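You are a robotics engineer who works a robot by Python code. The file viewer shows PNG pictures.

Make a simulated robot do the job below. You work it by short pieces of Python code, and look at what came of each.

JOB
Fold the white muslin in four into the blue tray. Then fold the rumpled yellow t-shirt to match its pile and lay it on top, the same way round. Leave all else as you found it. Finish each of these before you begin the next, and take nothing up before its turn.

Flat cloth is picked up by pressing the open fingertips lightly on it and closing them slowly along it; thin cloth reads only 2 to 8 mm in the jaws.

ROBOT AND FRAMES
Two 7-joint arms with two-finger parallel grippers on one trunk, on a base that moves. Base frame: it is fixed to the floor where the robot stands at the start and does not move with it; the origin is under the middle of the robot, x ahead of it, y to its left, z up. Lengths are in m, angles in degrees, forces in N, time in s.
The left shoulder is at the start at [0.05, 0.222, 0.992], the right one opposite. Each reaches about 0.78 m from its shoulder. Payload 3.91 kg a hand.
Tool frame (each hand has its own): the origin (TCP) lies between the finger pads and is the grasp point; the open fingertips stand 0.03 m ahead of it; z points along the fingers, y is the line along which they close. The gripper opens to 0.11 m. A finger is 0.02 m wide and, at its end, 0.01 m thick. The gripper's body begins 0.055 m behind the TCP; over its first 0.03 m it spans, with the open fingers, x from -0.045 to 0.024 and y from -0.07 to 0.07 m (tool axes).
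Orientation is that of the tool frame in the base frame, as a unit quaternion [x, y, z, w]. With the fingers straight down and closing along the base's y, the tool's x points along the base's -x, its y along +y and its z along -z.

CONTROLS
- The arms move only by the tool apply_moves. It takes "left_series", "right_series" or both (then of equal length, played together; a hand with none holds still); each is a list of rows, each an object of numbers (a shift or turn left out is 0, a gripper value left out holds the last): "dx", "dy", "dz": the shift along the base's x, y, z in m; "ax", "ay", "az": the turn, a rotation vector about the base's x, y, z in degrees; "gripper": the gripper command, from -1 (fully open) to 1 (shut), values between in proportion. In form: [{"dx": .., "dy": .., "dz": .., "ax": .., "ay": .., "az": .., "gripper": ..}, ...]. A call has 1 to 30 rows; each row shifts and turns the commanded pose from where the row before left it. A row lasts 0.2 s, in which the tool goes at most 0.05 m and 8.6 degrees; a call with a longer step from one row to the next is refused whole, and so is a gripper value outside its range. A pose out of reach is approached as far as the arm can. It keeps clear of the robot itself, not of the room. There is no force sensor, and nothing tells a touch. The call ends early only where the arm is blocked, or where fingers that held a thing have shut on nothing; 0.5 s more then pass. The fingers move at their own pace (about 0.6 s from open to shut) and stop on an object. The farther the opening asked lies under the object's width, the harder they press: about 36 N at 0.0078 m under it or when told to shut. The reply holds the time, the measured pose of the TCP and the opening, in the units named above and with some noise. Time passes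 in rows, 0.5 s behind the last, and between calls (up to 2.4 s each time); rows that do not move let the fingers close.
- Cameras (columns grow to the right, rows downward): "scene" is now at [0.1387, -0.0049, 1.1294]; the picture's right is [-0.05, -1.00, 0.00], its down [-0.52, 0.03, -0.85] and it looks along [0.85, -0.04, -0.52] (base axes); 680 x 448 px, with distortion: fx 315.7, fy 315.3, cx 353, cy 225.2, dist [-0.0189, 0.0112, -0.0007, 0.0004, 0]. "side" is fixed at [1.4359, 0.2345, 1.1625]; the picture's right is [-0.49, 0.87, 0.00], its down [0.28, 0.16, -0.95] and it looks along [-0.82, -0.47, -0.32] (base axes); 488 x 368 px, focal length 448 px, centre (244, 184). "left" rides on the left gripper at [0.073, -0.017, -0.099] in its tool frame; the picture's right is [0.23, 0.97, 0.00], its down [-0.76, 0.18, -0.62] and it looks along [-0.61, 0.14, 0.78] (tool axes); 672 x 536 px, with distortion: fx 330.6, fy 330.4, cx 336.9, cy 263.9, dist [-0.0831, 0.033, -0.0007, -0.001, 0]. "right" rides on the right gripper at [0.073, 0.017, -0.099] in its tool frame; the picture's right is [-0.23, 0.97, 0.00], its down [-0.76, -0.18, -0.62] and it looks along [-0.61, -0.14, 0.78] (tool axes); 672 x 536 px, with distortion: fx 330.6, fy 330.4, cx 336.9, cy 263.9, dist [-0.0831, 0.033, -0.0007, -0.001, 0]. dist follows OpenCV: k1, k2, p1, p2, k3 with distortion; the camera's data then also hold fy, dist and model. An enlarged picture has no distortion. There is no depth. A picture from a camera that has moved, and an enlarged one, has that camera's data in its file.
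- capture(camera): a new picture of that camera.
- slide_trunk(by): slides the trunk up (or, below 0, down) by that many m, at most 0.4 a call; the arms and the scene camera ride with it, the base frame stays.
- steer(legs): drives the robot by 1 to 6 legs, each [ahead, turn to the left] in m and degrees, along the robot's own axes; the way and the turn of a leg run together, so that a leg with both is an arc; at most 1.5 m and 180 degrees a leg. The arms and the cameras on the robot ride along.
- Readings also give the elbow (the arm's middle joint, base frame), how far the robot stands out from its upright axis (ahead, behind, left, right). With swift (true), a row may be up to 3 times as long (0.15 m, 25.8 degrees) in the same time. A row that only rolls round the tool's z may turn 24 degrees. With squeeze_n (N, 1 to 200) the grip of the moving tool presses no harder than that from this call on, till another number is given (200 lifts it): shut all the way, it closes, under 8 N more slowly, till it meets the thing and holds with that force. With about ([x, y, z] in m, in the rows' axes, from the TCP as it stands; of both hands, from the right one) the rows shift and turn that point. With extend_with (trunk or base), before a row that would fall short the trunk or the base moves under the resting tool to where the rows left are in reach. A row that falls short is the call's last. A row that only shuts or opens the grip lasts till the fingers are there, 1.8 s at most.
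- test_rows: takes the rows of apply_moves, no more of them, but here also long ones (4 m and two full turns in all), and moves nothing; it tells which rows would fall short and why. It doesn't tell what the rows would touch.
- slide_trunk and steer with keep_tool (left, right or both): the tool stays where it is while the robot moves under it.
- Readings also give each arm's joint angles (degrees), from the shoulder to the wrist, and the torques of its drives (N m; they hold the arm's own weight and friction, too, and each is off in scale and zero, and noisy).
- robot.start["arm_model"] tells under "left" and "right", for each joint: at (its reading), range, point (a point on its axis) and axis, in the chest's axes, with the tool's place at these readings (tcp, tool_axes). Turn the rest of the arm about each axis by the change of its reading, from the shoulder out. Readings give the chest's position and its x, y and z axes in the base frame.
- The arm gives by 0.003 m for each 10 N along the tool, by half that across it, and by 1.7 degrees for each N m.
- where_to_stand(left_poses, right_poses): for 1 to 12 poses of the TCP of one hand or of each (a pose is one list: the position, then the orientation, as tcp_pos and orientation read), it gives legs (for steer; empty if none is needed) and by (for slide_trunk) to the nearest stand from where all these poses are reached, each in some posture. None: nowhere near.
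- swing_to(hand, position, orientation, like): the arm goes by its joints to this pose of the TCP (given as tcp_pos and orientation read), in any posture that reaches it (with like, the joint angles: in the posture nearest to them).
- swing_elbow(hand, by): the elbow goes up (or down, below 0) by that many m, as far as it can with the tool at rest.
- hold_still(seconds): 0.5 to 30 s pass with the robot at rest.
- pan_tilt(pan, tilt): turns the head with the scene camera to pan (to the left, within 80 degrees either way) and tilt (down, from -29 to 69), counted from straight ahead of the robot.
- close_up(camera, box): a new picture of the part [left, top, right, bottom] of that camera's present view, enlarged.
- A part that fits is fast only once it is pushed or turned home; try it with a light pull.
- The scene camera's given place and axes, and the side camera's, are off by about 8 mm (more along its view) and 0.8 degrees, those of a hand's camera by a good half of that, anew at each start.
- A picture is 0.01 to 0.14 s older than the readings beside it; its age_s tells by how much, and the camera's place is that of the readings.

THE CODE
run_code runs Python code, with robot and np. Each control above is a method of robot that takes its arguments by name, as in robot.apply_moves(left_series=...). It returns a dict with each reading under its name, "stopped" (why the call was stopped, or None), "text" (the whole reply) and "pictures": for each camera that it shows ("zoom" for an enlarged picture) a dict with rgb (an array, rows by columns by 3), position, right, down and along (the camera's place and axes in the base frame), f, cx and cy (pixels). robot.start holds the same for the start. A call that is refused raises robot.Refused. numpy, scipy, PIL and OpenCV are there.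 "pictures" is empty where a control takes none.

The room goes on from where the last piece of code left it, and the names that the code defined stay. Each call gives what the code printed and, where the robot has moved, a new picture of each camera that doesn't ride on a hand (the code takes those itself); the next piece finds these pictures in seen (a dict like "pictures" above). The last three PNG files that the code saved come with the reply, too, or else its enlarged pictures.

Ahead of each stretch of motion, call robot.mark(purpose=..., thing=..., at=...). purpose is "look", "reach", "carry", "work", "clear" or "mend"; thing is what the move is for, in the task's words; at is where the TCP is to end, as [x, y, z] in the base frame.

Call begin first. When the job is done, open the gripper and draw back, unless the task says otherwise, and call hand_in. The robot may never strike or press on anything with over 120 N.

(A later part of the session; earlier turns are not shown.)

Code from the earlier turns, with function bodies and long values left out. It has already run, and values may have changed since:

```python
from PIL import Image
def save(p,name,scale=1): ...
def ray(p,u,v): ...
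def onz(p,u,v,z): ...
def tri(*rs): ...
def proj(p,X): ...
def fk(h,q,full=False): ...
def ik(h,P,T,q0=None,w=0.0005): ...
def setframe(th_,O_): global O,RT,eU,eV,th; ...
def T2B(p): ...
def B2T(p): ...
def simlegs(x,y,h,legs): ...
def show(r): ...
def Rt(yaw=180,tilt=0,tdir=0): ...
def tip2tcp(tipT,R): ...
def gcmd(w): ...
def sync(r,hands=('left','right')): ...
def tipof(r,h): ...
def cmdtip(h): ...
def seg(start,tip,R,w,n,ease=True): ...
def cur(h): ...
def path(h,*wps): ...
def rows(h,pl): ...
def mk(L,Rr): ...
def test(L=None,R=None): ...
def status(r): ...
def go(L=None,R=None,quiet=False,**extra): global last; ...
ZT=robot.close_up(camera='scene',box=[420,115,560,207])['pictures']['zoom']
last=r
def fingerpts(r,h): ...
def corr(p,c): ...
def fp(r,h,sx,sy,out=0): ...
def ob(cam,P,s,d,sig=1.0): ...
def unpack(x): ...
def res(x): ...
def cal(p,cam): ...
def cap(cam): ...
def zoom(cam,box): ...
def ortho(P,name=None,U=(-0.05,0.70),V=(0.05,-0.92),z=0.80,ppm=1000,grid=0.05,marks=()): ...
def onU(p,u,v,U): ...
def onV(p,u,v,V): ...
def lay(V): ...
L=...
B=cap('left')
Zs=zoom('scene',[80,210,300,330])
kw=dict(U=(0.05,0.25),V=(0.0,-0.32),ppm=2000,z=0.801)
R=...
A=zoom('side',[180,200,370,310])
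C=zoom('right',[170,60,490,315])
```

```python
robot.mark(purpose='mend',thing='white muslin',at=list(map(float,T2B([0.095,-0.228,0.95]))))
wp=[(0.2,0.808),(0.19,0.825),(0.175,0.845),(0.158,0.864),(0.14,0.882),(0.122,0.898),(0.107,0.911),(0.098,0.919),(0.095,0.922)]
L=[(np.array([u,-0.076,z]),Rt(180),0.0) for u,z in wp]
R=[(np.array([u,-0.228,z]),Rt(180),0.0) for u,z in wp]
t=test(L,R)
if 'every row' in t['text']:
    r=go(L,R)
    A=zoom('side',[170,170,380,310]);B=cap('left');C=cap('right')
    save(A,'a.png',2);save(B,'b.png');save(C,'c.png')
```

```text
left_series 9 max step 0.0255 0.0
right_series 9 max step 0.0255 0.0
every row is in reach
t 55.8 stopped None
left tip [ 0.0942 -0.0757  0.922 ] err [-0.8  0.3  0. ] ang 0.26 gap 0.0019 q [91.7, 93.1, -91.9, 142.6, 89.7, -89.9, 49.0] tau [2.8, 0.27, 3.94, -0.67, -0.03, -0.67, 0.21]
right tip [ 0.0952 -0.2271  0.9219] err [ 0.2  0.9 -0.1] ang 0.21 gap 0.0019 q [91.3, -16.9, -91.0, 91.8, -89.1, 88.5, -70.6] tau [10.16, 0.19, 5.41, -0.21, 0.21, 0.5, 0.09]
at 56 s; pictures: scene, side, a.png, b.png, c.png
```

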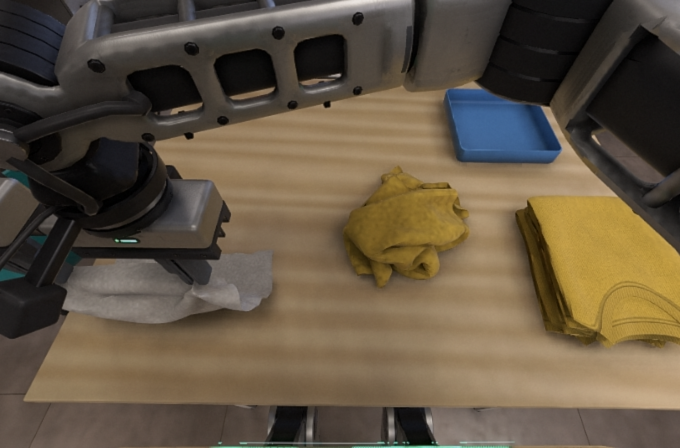

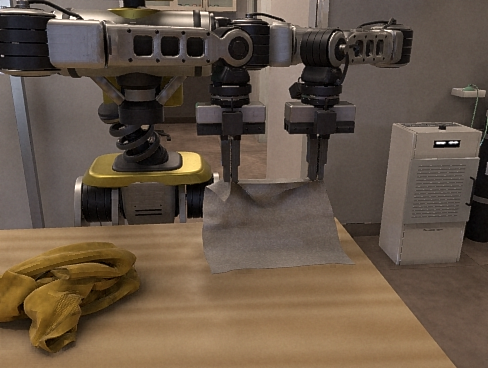

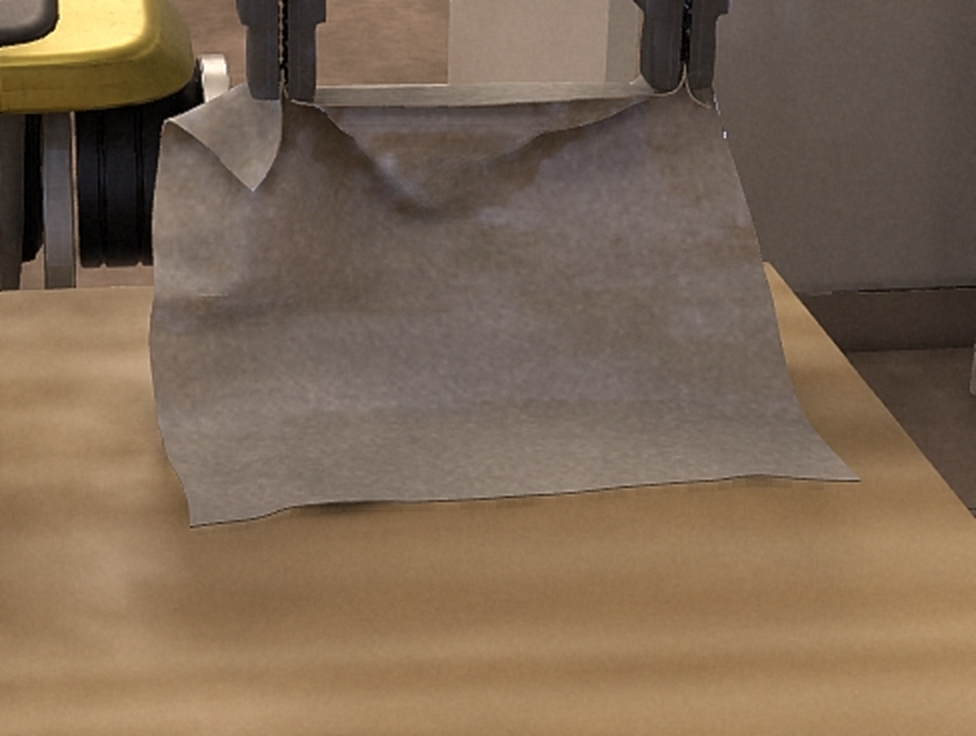

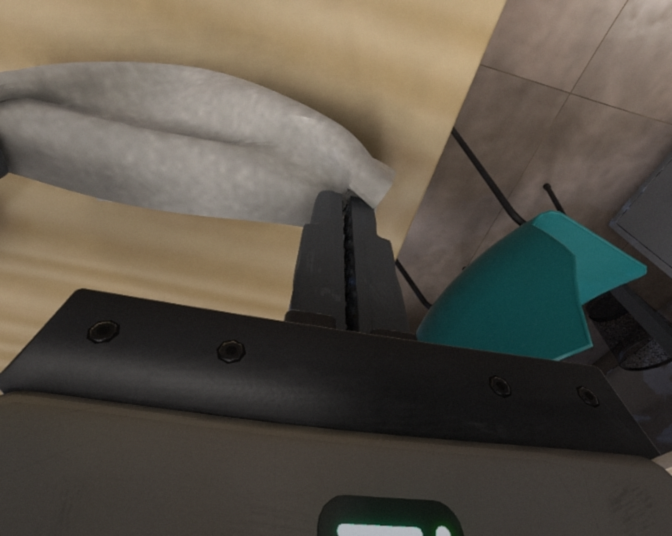

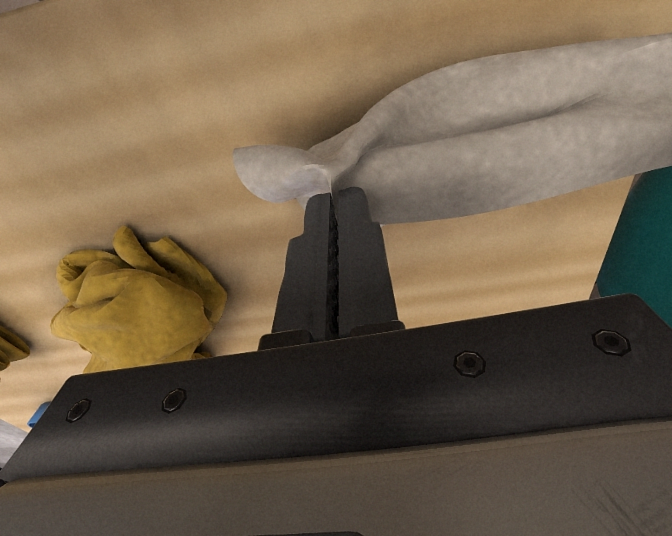

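```python
for uv in [(190,526),(290,510),(500,497),(760,476),(860,481)]: print(B2T(onz(A,uv[0]/2,uv[1]/2,0.8)))
Zs=zoom('scene',[60,235,290,335]);save(Zs,'a.png',1.5)
ortho(Zs,'b.png',U=(0.05,0.25),V=(0.0,-0.32),ppm=2000,z=0.8)
```

```text
[ 0.1977 -0.2676  0.8   ]
[ 0.1902 -0.2324  0.8   ]
[ 0.1886 -0.1578  0.8   ]
[ 0.183  -0.0614  0.8   ]
[ 0.1902 -0.0266  0.8   ]
at 56 s; pictures: a.png, b.png
```

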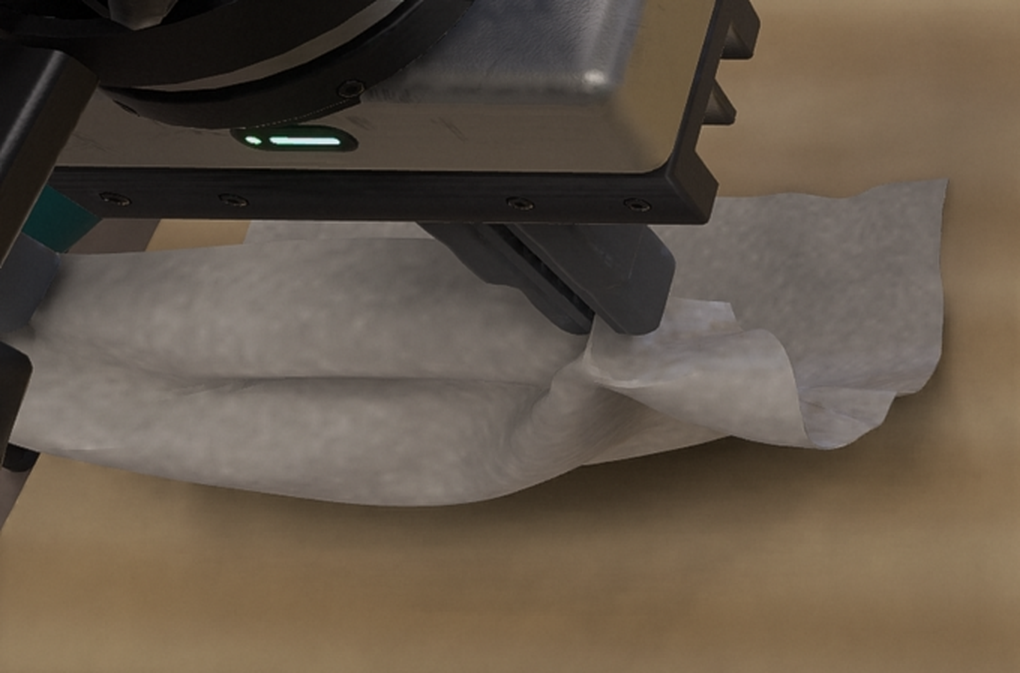

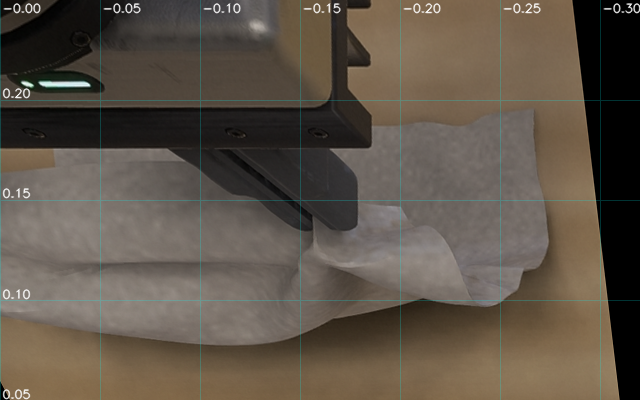

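```python
robot.mark(purpose='work',thing='white muslin',at=list(map(float,T2B([0.187,-0.215,0.833]))))
wp=[(0.098,0.918,.1),(0.108,0.908,.3),(0.123,0.893,.5),(0.14,0.877,.7),(0.157,0.86,.85),(0.171,0.845,.95),(0.178,0.836,1),(0.18,0.833,1)]
L=[(np.array([u,-0.076+0.013*s,z]),Rt(180),0.0) for u,z,s in wp]
R=[(np.array([u+0.005*s,-0.228+0.013*s,z]),Rt(180),0.0) for u,z,s in wp]
t=test(L,R)
if 'every row' in t['text']:
    r=go(L,R)
    A=zoom('side',[190,210,370,300]);Zs=zoom('scene',[60,215,300,345]);C=cap('right')
    save(A,'a.png',2);save(Zs,'b.png',1.4);save(C,'c.png')
```

```text
left_series 8 max step 0.0241 0.0
right_series 8 max step 0.0247 0.0
every row is in reach
t 57.9 stopped None
left tip [ 0.1791 -0.0631  0.8332] err [-0.9 -0.1  0.2] ang 0.17 gap 0.0019 q [84.6, 77.7, -102.9, 121.3, 79.3, -75.1, 44.4] tau [4.37, 1.06, 4.53, 0.28, -0.12, -0.55, 0.13]
right tip [ 0.1848 -0.2145  0.8326] err [-0.2  0.5 -0.4] ang 0.29 gap 0.0019 q [82.4, -18.5, -100.2, 70.0, -94.4, 80.2, -89.7] tau [11.57, -0.94, 4.76, 0.21, -0.07, 0.44, 0.12]
at 58 s; pictures: scene, side, a.png, b.png, c.png
```

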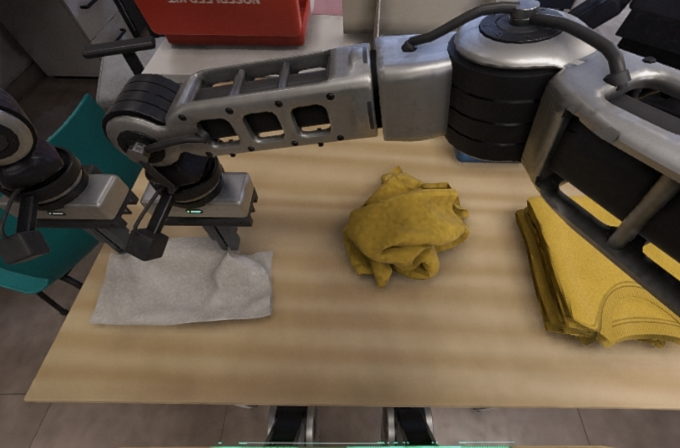

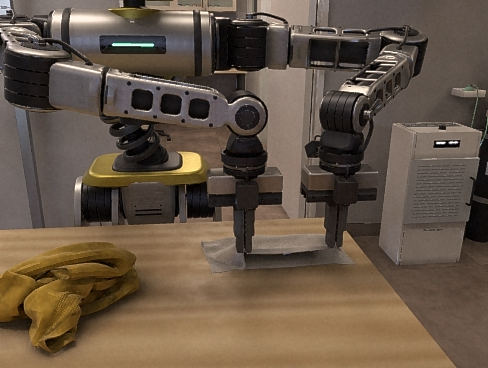

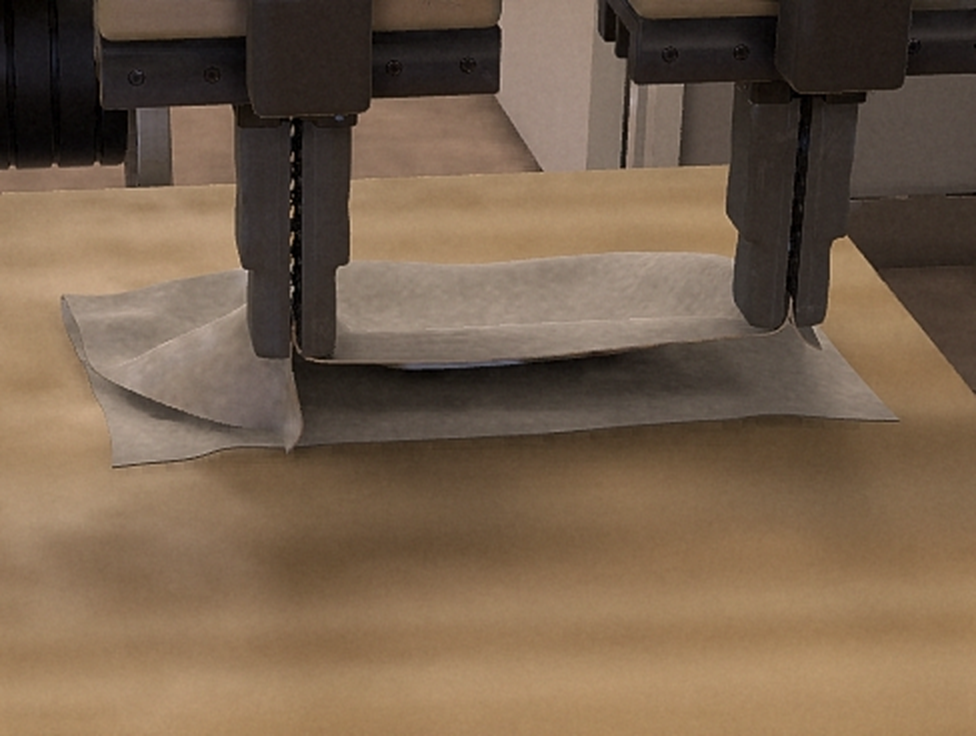

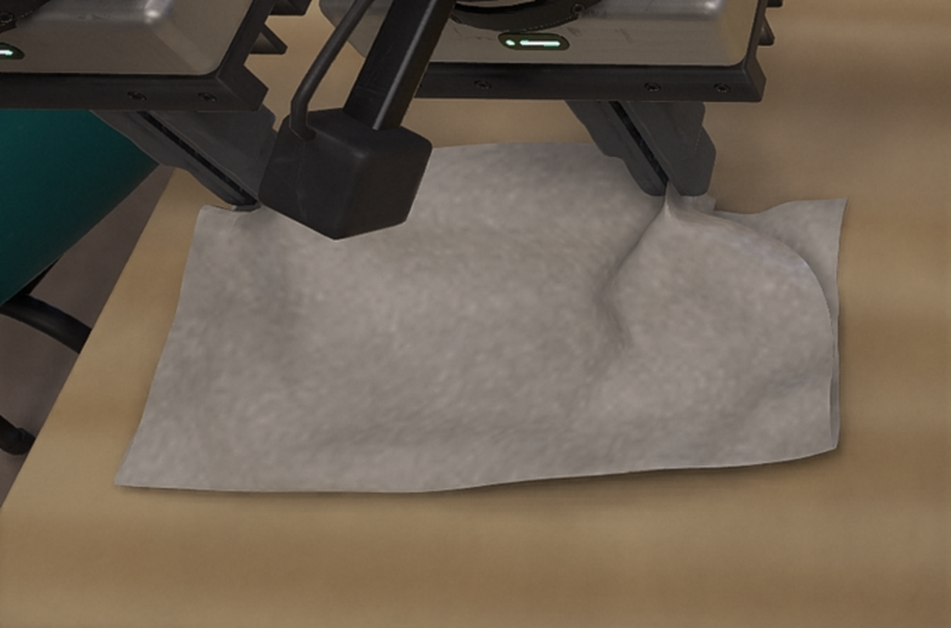

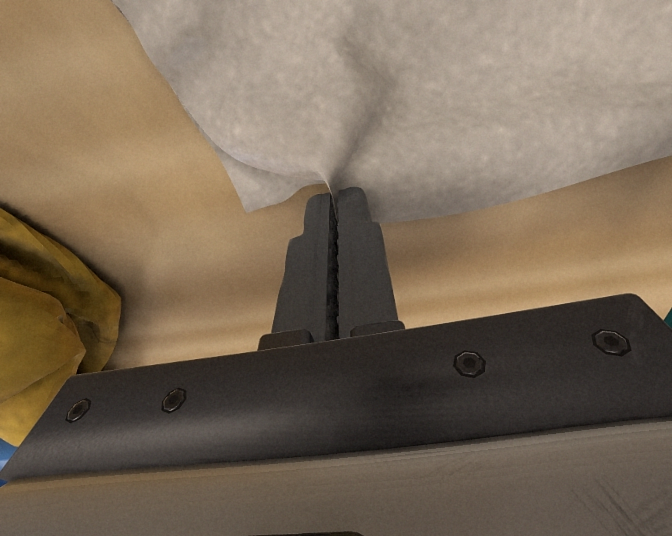

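```python
L=path('left',([0.18,-0.063,0.822],None,None,3),([0.181,-0.063,0.812],None,None,2),([0.182,-0.063,0.806],None,None,3))
R=path('right',([0.183,-0.202,0.82],None,None,3),([0.185,-0.204,0.811],None,None,2),([0.187,-0.215,0.807],None,None,3))
r=go(L,R)
A=zoom('side',[190,210,370,300]);Zs=zoom('scene',[60,215,300,345]);C=cap('right')
save(A,'a.png',2);save(Zs,'b.png',1.4);save(C,'c.png')
```

```text
t 59.9 stopped None
left tip [ 0.1807 -0.0633  0.8061] err [-1.3 -0.3  0.1] ang 0.17 gap 0.0019 q [81.0, 75.9, -104.3, 118.9, 76.4, -71.1, 44.9] tau [4.58, 1.62, 4.11, 0.46, 0.01, -0.22, 0.11]
right tip [ 0.1869 -0.2141  0.8066] err [-0.1  0.9 -0.4] ang 0.35 gap 0.0019 q [79.6, -19.2, -102.6, 67.5, -95.9, 77.7, -90.9] tau [11.35, -1.16, 4.45, 0.39, -0.02, 0.35, 0.15]
at 60 s; pictures: scene, side, a.png, b.png, c.png
```

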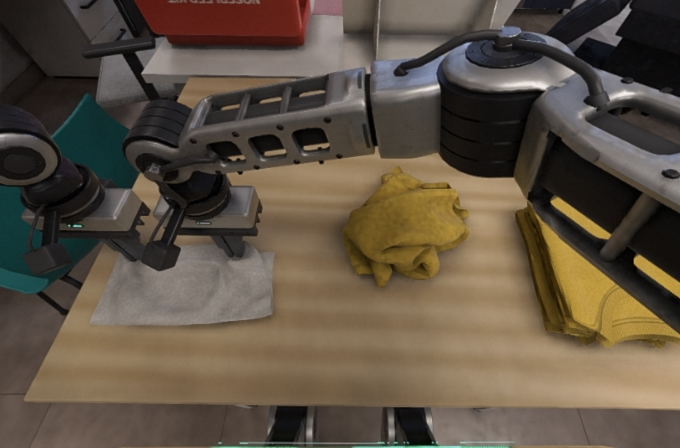

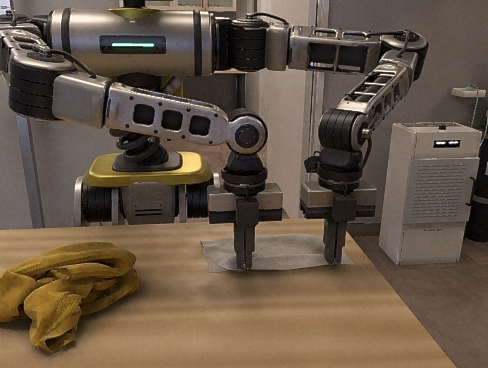

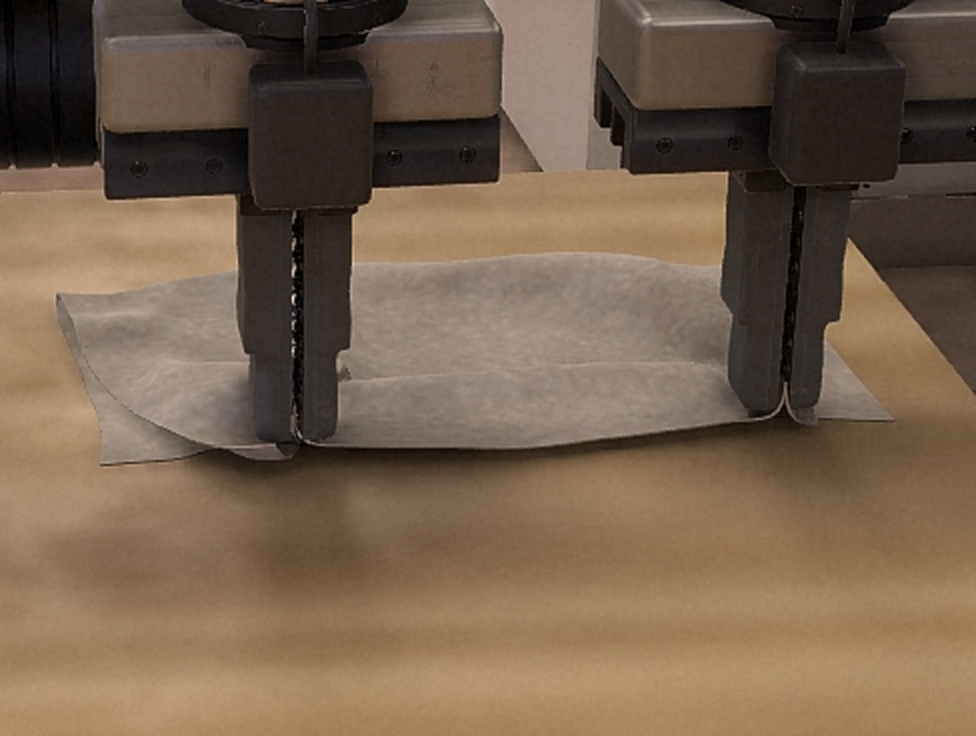

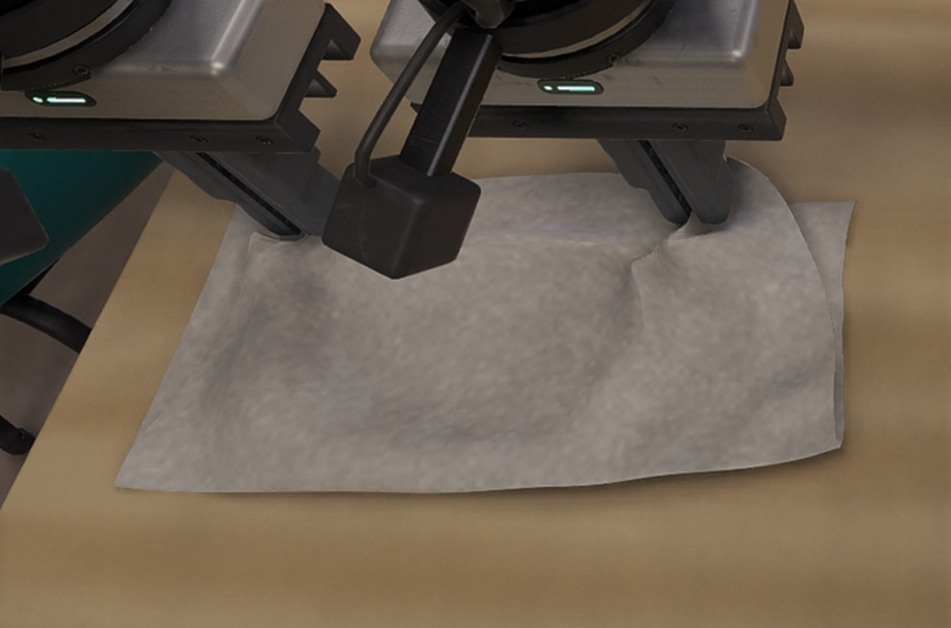

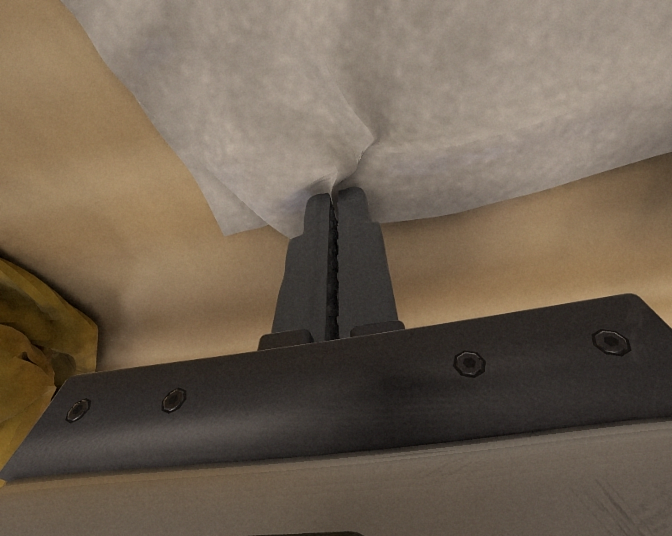

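```python
robot.mark(purpose='clear',thing='white muslin',at=list(map(float,T2B([0.17,-0.225,0.89]))))
L=path('left',([0.182,-0.047,0.807],None,0.036,4,False),([0.18,-0.02,0.88],None,0.04,5))
R=path('right',([0.187,-0.234,0.809],None,0.042,4,False),([0.18,-0.225,0.86],None,0.04,5))
r=go(L,R)
A=zoom('side',[190,210,370,300]);Zs=zoom('scene',[60,215,300,345]);C=cap('right')
save(A,'a.png',2);save(Zs,'b.png',1.4);save(C,'c.png')
```

```text
t 62.2 stopped None
left tip [ 0.1787 -0.0197  0.8799] err [-1.3  0.3 -0.1] ang 0.17 gap 0.039 q [87.7, 84.9, -96.3, 119.4, 85.6, -82.5, 34.2] tau [4.29, 1.06, 4.85, 0.23, 0.23, -0.03, 0.09]
right tip [ 0.1801 -0.2246  0.8599] err [ 0.1  0.4 -0.1] ang 0.35 gap 0.0419 q [85.7, -15.9, -98.0, 75.6, -92.6, 82.2, -87.4] tau [11.8, -0.52, 5.23, 0.32, -0.11, -0.08, 0.16]
at 62 s; pictures: scene, side, a.png, b.png, c.png
```

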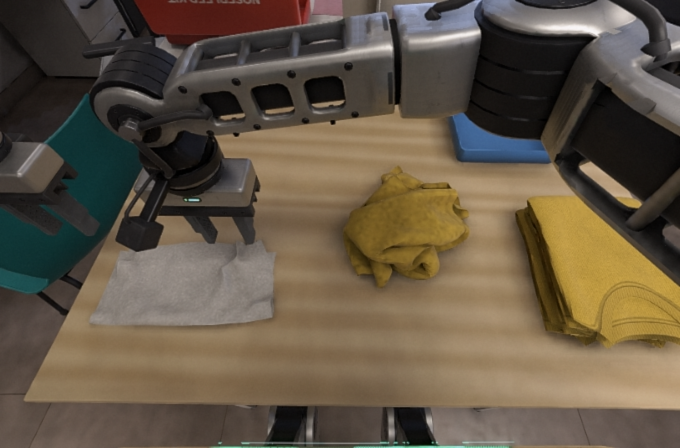

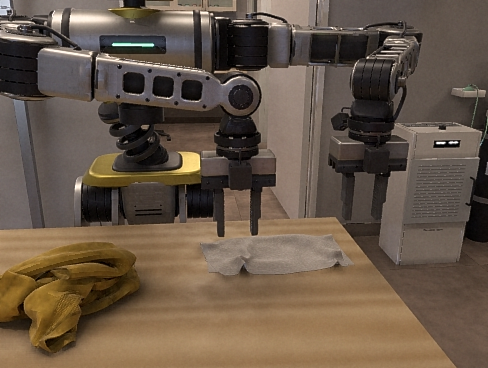

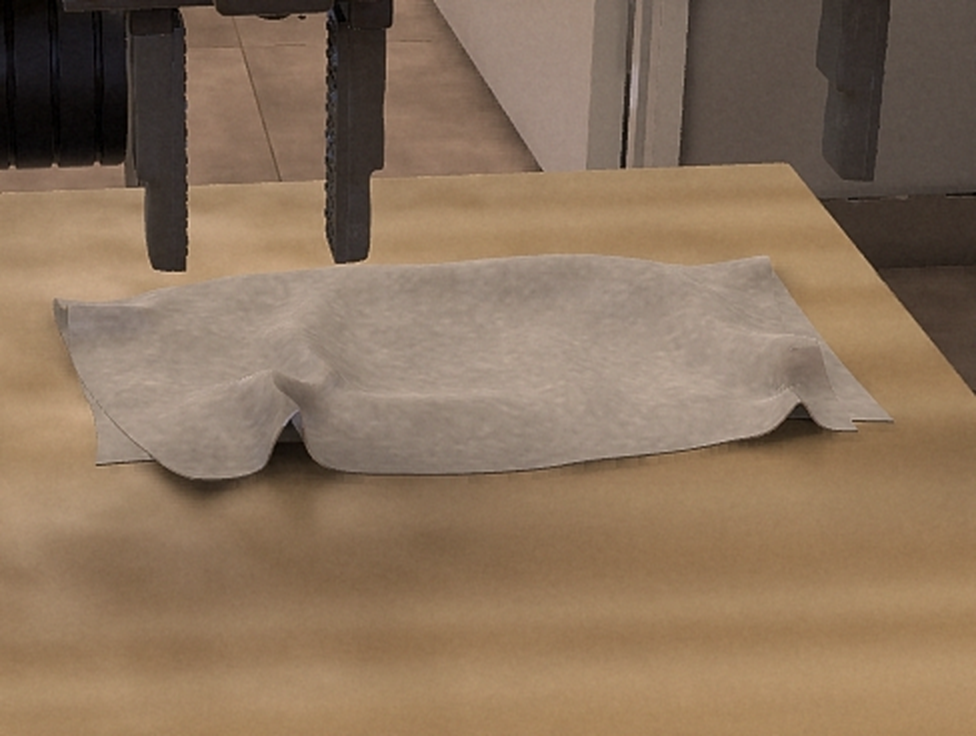

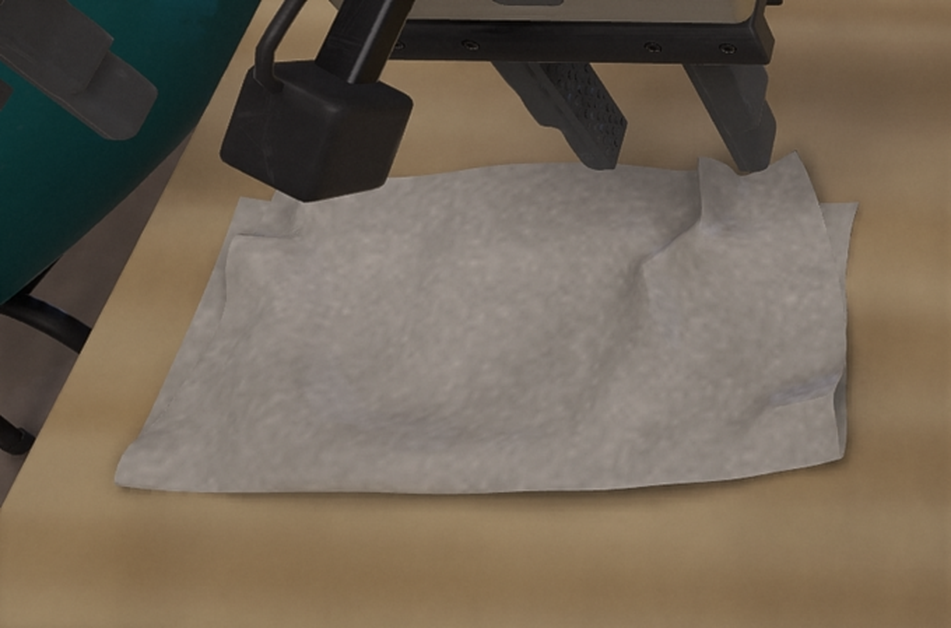

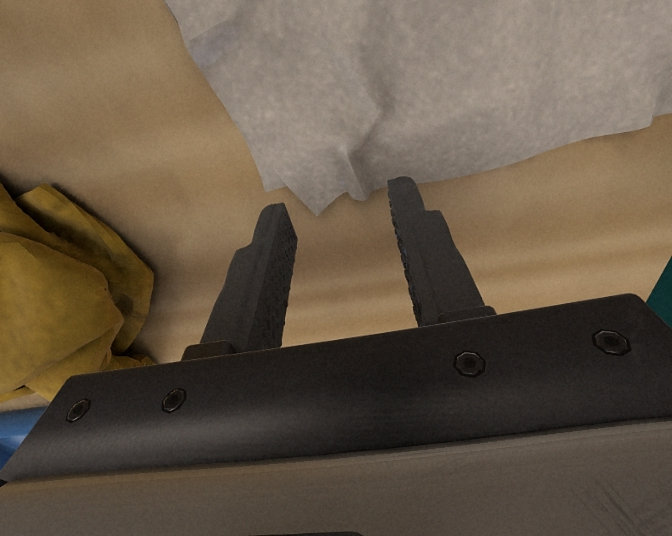

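```python
kw=dict(U=(0.05,0.25),V=(0.0,-0.32),ppm=2500,z=0.802)
ortho(Zs,'a.png',**kw)
ZT2=zoom('scene',[430,75,575,172])
ZTc=cal(ZT,'scene')
for uv in [(240,600),(850,606),(112,225)]: print('base',B2T(onz(ZTc,uv[0]/1.5,uv[1]/1.5,0.799)))
for z in (0.829,0.834,0.839):
  print(z,[B2T(onz(ZTc,uv[0]/1.5,uv[1]/1.5,z)).round(3) for uv in [(240,513),(928,517),(700,135),(128,127)]])
R=path('right',([0.135,-0.147,0.83],None,0.04,5),([0.135,-0.147,0.799],None,0.04,3),([0.14,-0.16,0.93],None,0,4),([0.3,-0.42,1.02],Rt(135,10),0,7),([0.555,-0.68,0.93],Rt(90,25),0,9))
test(None,R)
```

```text
base [ 0.3919 -0.5967  0.799 ]
base [ 0.3923 -0.7706  0.799 ]
base [ 0.5747 -0.5907  0.799 ]
0.829 [array([ 0.395, -0.59 ,  0.829]), array([ 0.397, -0.78 ,  0.829]), array([ 0.586, -0.781,  0.829]), array([ 0.587, -0.592,  0.829])]
0.834 [array([ 0.389, -0.587,  0.834]), array([ 0.391, -0.776,  0.834]), array([ 0.578, -0.776,  0.834]), array([ 0.579, -0.589,  0.834])]
0.839 [array([ 0.383, -0.585,  0.839]), array([ 0.385, -0.771,  0.839]), array([ 0.57 , -0.772,  0.839]), array([ 0.571, -0.587,  0.839])]
right_series 28 max step 0.0576 8.41
right hand would fall short: row 3, 4, 5, 6, 7, 8, 9, 10, 11, 12 (row 3: joint 2 at its end (1 is at the shoulder); short by 0.014 m and 0.0 degrees; another posture of the arm reaches the last pose; with extend_with the robot looks for a place from which the rows are in reach)
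at 62 s; pictures: scene, side, a.png
```

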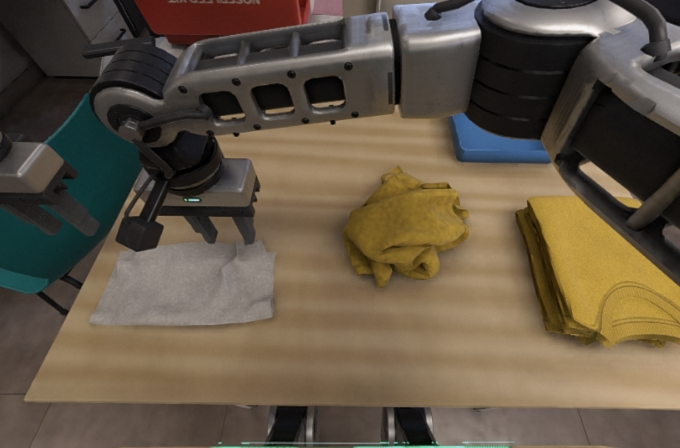

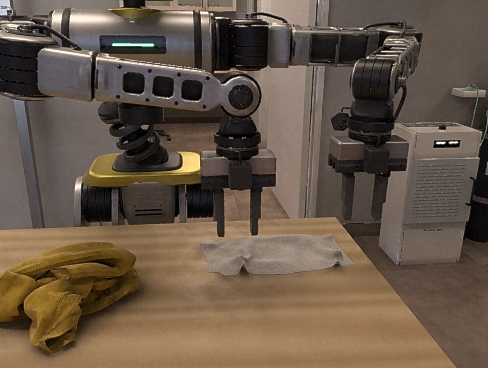

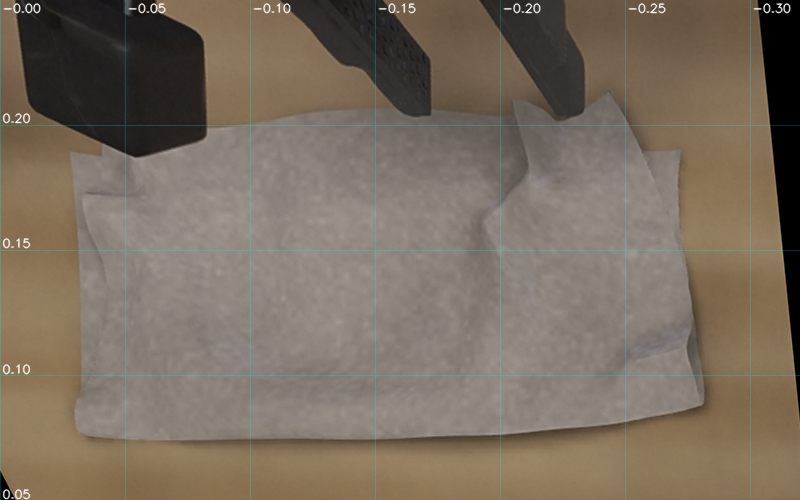

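```python
robot.mark(purpose='work',thing='white muslin',at=list(map(float,T2B([0.138,-0.223,0.85]))))
R=path('right',([0.137,-0.24,0.812],None,0.032,5),([0.137,-0.24,0.8003],None,None,3),([0.137,-0.31,0.8003],None,None,8),([0.137,-0.305,0.825],None,None,2),([0.138,-0.223,0.83],None,0.04,5))
t=test(None,R)
if 'every row' in t['text']:
    r=go(None,R)
    A=zoom('side',[130,210,330,300]);Zs=zoom('scene',[130,215,370,345]);C=cap('right')
    kw=dict(U=(0.05,0.25),V=(-0.07,-0.39),ppm=2000,z=0.802)
    Image.fromarray(np.vstack([np.hstack([ortho(Zs,None,**kw),ortho(A,None,**kw)]),np.hstack([ortho(cap('left'),None,**kw),ortho(C,None,**kw)])])).save('a.png')
```

```text
right_series 23 max step 0.0209 0.0
every row is in reach
t 67.3 stopped None
left tip [ 0.1789 -0.0198  0.8797] err [-1.1  0.2 -0.3] ang 0.17 gap 0.039 q [87.7, 84.8, -96.3, 119.4, 85.6, -82.6, 34.2] tau [4.33, 0.65, 5.26, 0.42, 0.3, 0.0, 0.08]
right tip [ 0.1376 -0.2228  0.8293] err [-0.4  0.2 -0.7] ang 0.29 gap 0.0387 q [82.1, -17.1, -101.1, 81.2, -96.4, 80.2, -79.7] tau [11.0, -0.96, 5.56, 0.43, -0.09, -0.12, 0.08]
at 67 s; pictures: scene, side, a.png
```

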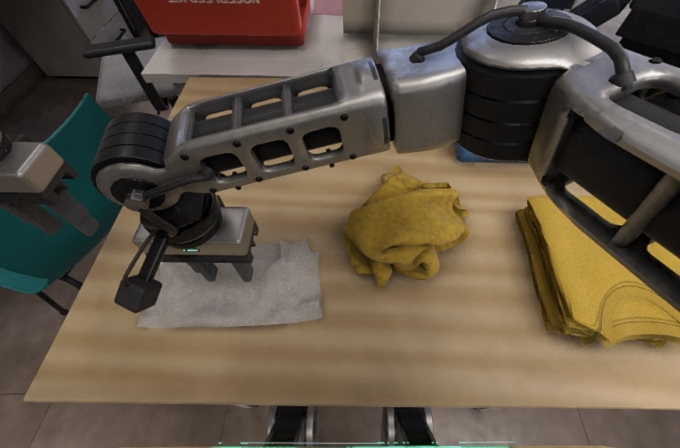

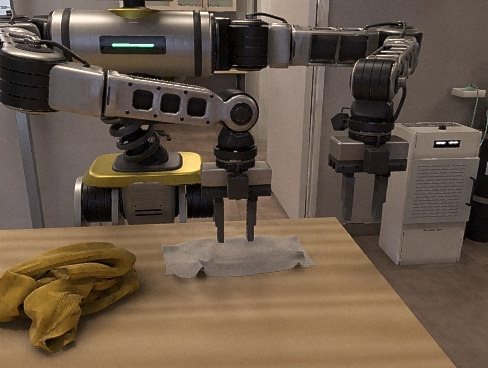

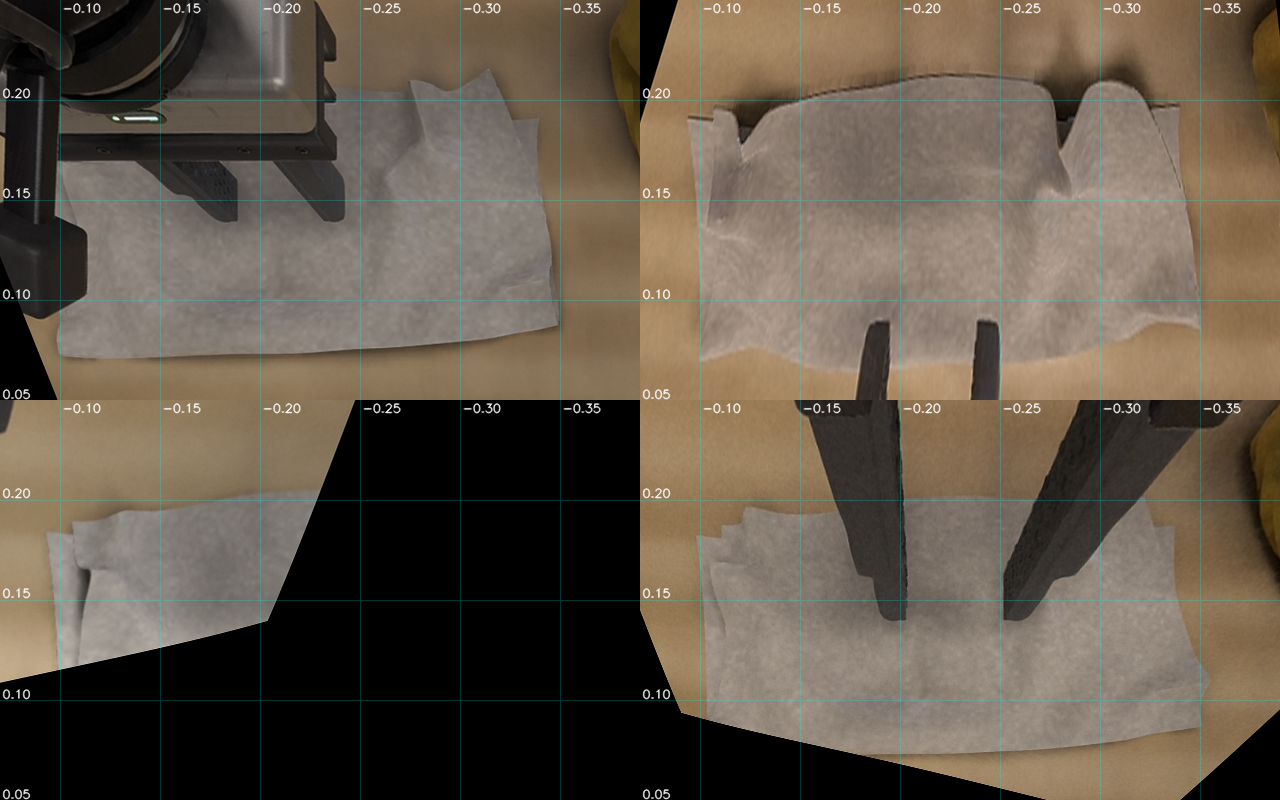

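```python
robot.mark(purpose='work',thing='white muslin',at=list(map(float,T2B([0.136,-0.221,0.83]))))
R=path('right',([0.136,-0.221,0.7988],Rt(184),0.04,5),([0.136,-0.221,0.7988],None,None,1),([0.136,-0.2212,0.7992],None,0.0,10,False),([0.136,-0.2212,0.7992],None,0.0,1))
r=go(None,R)
A=zoom('side',[130,210,330,300]);Zs=zoom('scene',[130,215,370,345]);C=cap('right')
save(A,'a.png',2);save(Zs,'b.png',1.4);save(C,'c.png')
```

```text
t 71.9 stopped None
left tip [ 0.1787 -0.0198  0.8798] err [-1.3  0.2 -0.2] ang 0.17 gap 0.039 q [87.7, 84.8, -96.3, 119.4, 85.6, -82.6, 34.2] tau [4.34, 0.57, 4.54, 0.02, 0.3, 0.01, 0.12]
right tip [ 0.136  -0.2205  0.8004] err [0.  0.7 1.2] ang 0.28 gap 0.0086 q [79.2, -18.1, -104.3, 78.6, -98.1, 77.3, -84.8] tau [9.19, -1.43, 3.92, 0.4, 0.06, -0.02, 0.1]
at 72 s; pictures: scene, side, a.png, b.png, c.png
```

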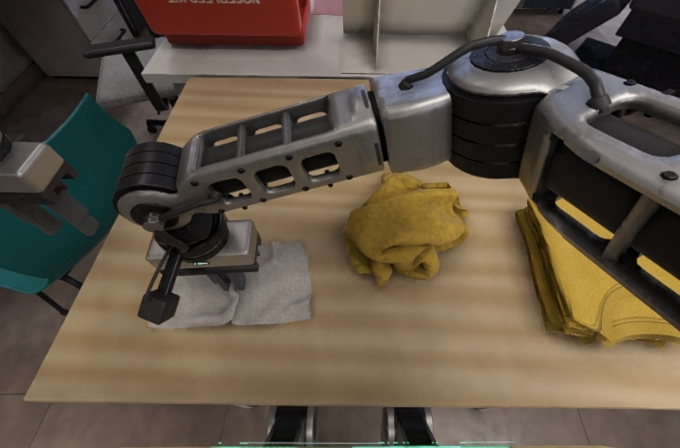

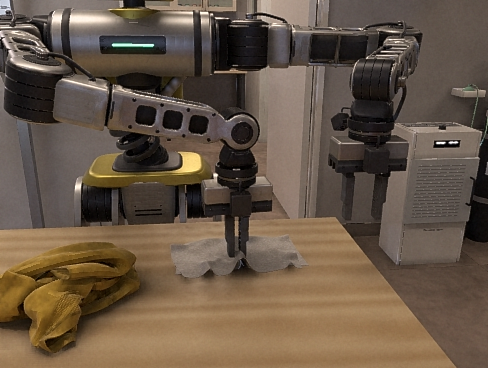

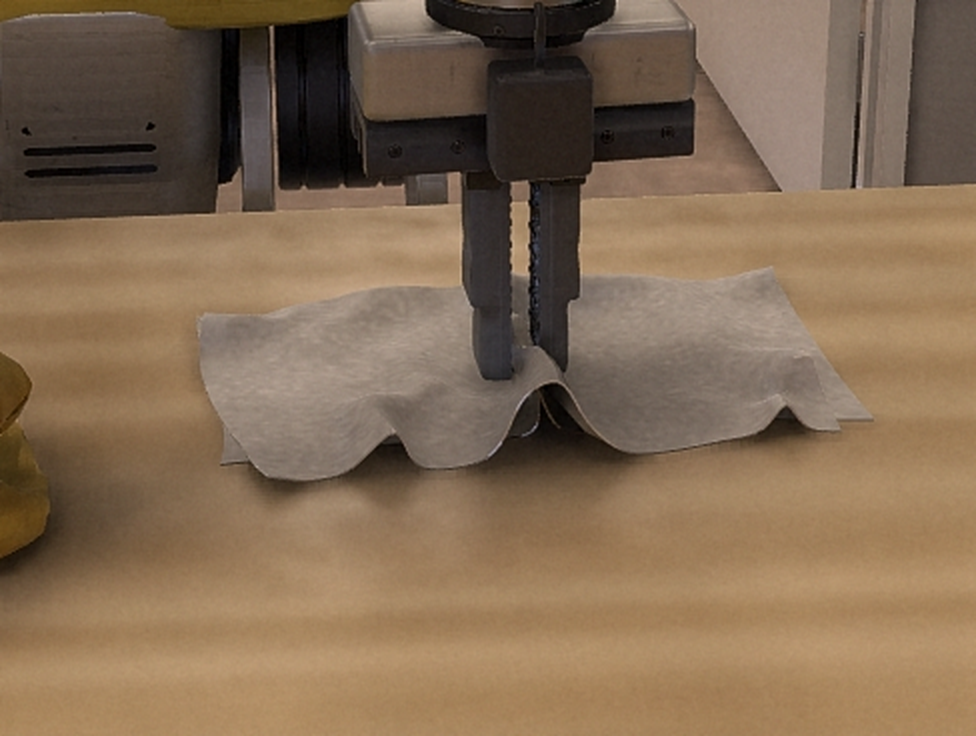

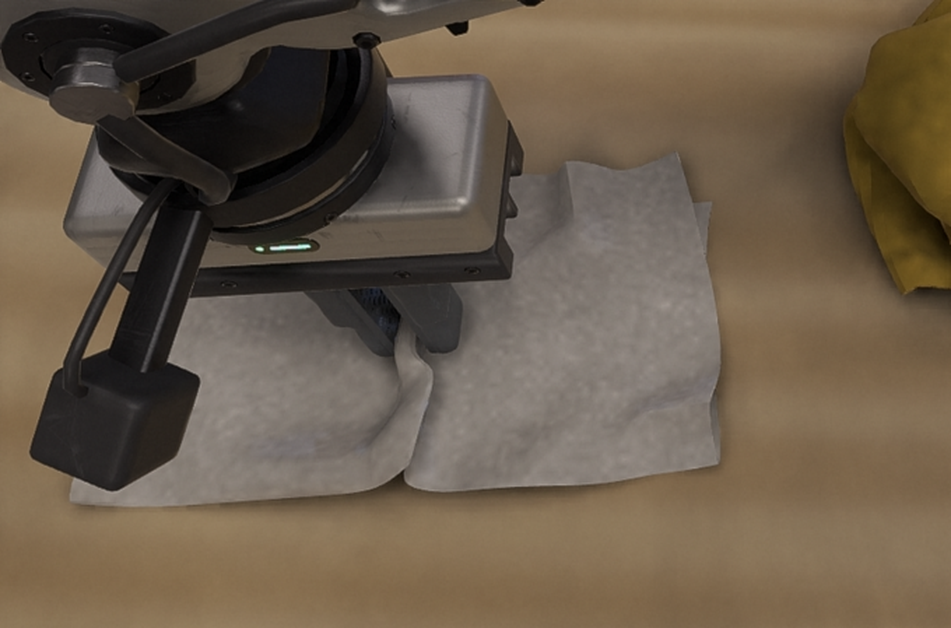

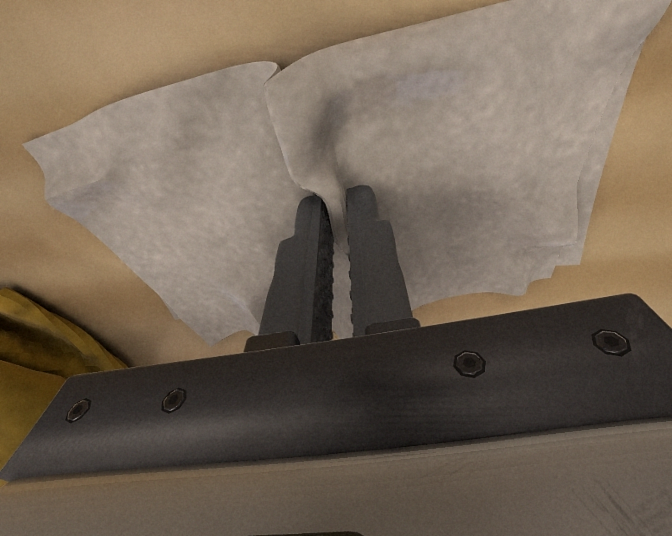

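```python
robot.mark(purpose='carry',thing='white muslin',at=list(map(float,T2B([0.43,-0.683,0.84]))))
R=path('right',([0.136,-0.2212,0.805],None,0.0,3),([0.16,-0.235,0.95],None,0.0,10))
r=go(None,R)
A=zoom('side',[150,160,330,300]);Zs=zoom('scene',[110,130,350,310]);C=cap('right');B=cap('left')
save(A,'a.png',2);save(Zs,'b.png',1.4);save(C,'c.png')
```

```text
t 75.0 stopped None
left tip [ 0.1789 -0.0197  0.8797] err [-1.1  0.3 -0.3] ang 0.17 gap 0.039 q [87.7, 84.8, -96.3, 119.4, 85.6, -82.6, 34.2] tau [4.34, 0.76, 4.54, 0.26, 0.26, -0.05, 0.09]
right tip [ 0.1598 -0.2342  0.9495] err [-0.2  0.8 -0.5] ang 0.2 gap 0.0086 q [94.2, -13.5, -88.7, 82.9, -85.8, 90.8, -87.1] tau [11.59, 0.9, 5.68, -0.21, -0.04, -0.02, 0.12]
at 76 s; pictures: scene, side, a.png, b.png, c.png
```

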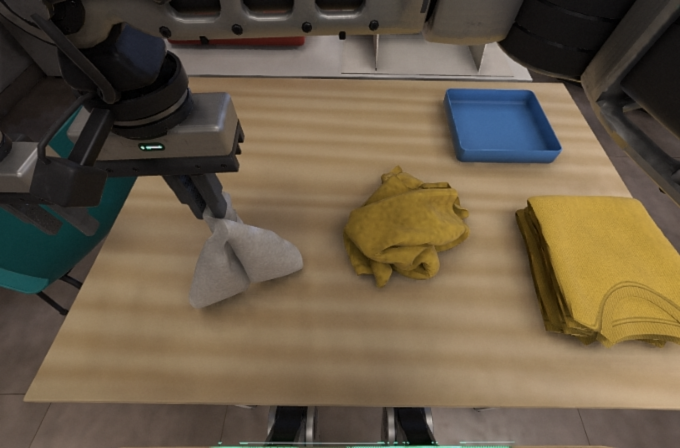

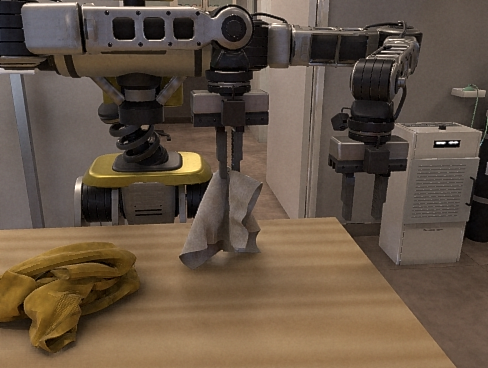

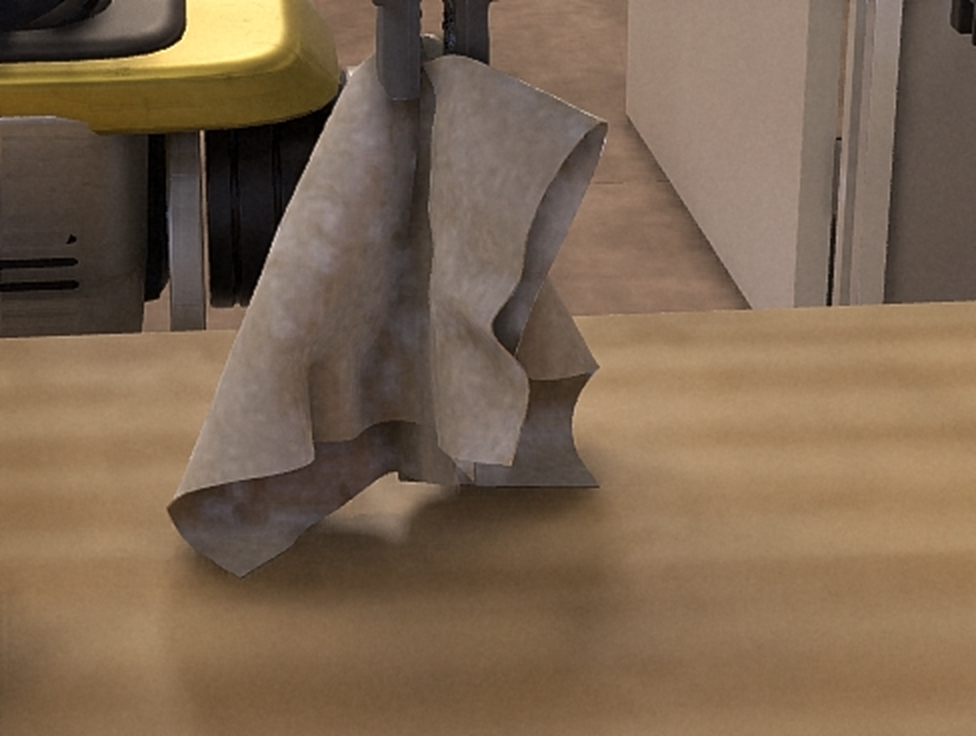

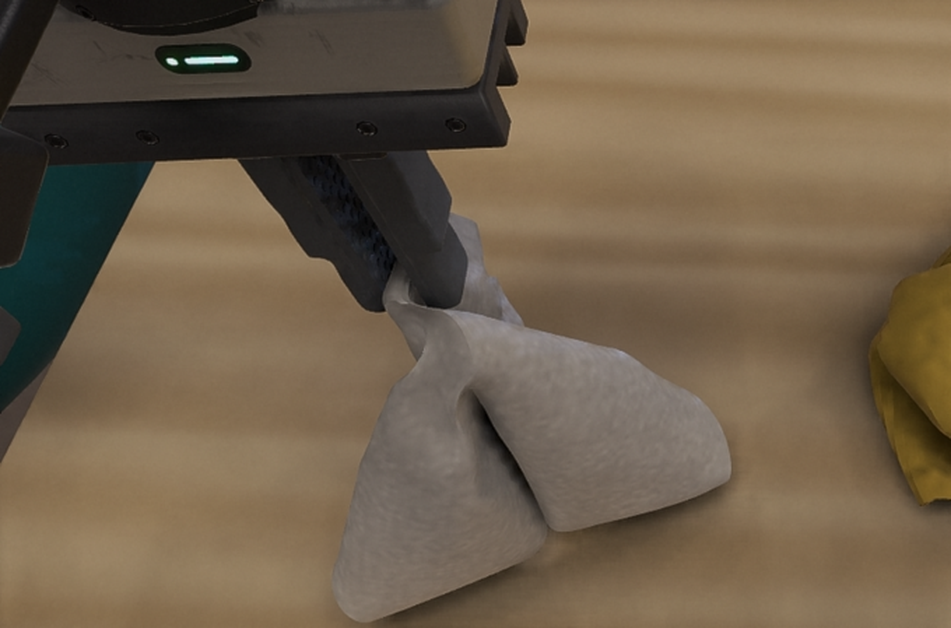

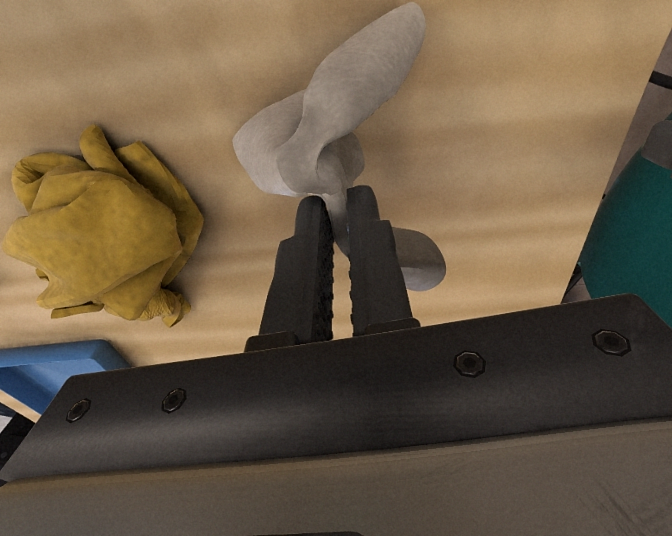

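```python
A=zoom('side',[170,165,280,295]);Zs=zoom('scene',[170,185,320,320]);B=cap('left')
save(A,'a.png',2.2);save(Zs,'b.png',1.6);save(B,'c.png',1.4)
print(A['rgb'].shape,Zs['rgb'].shape)
```

```text
(368, 488, 3) (449, 680, 3)
at 76 s; pictures: a.png, b.png, c.png
```

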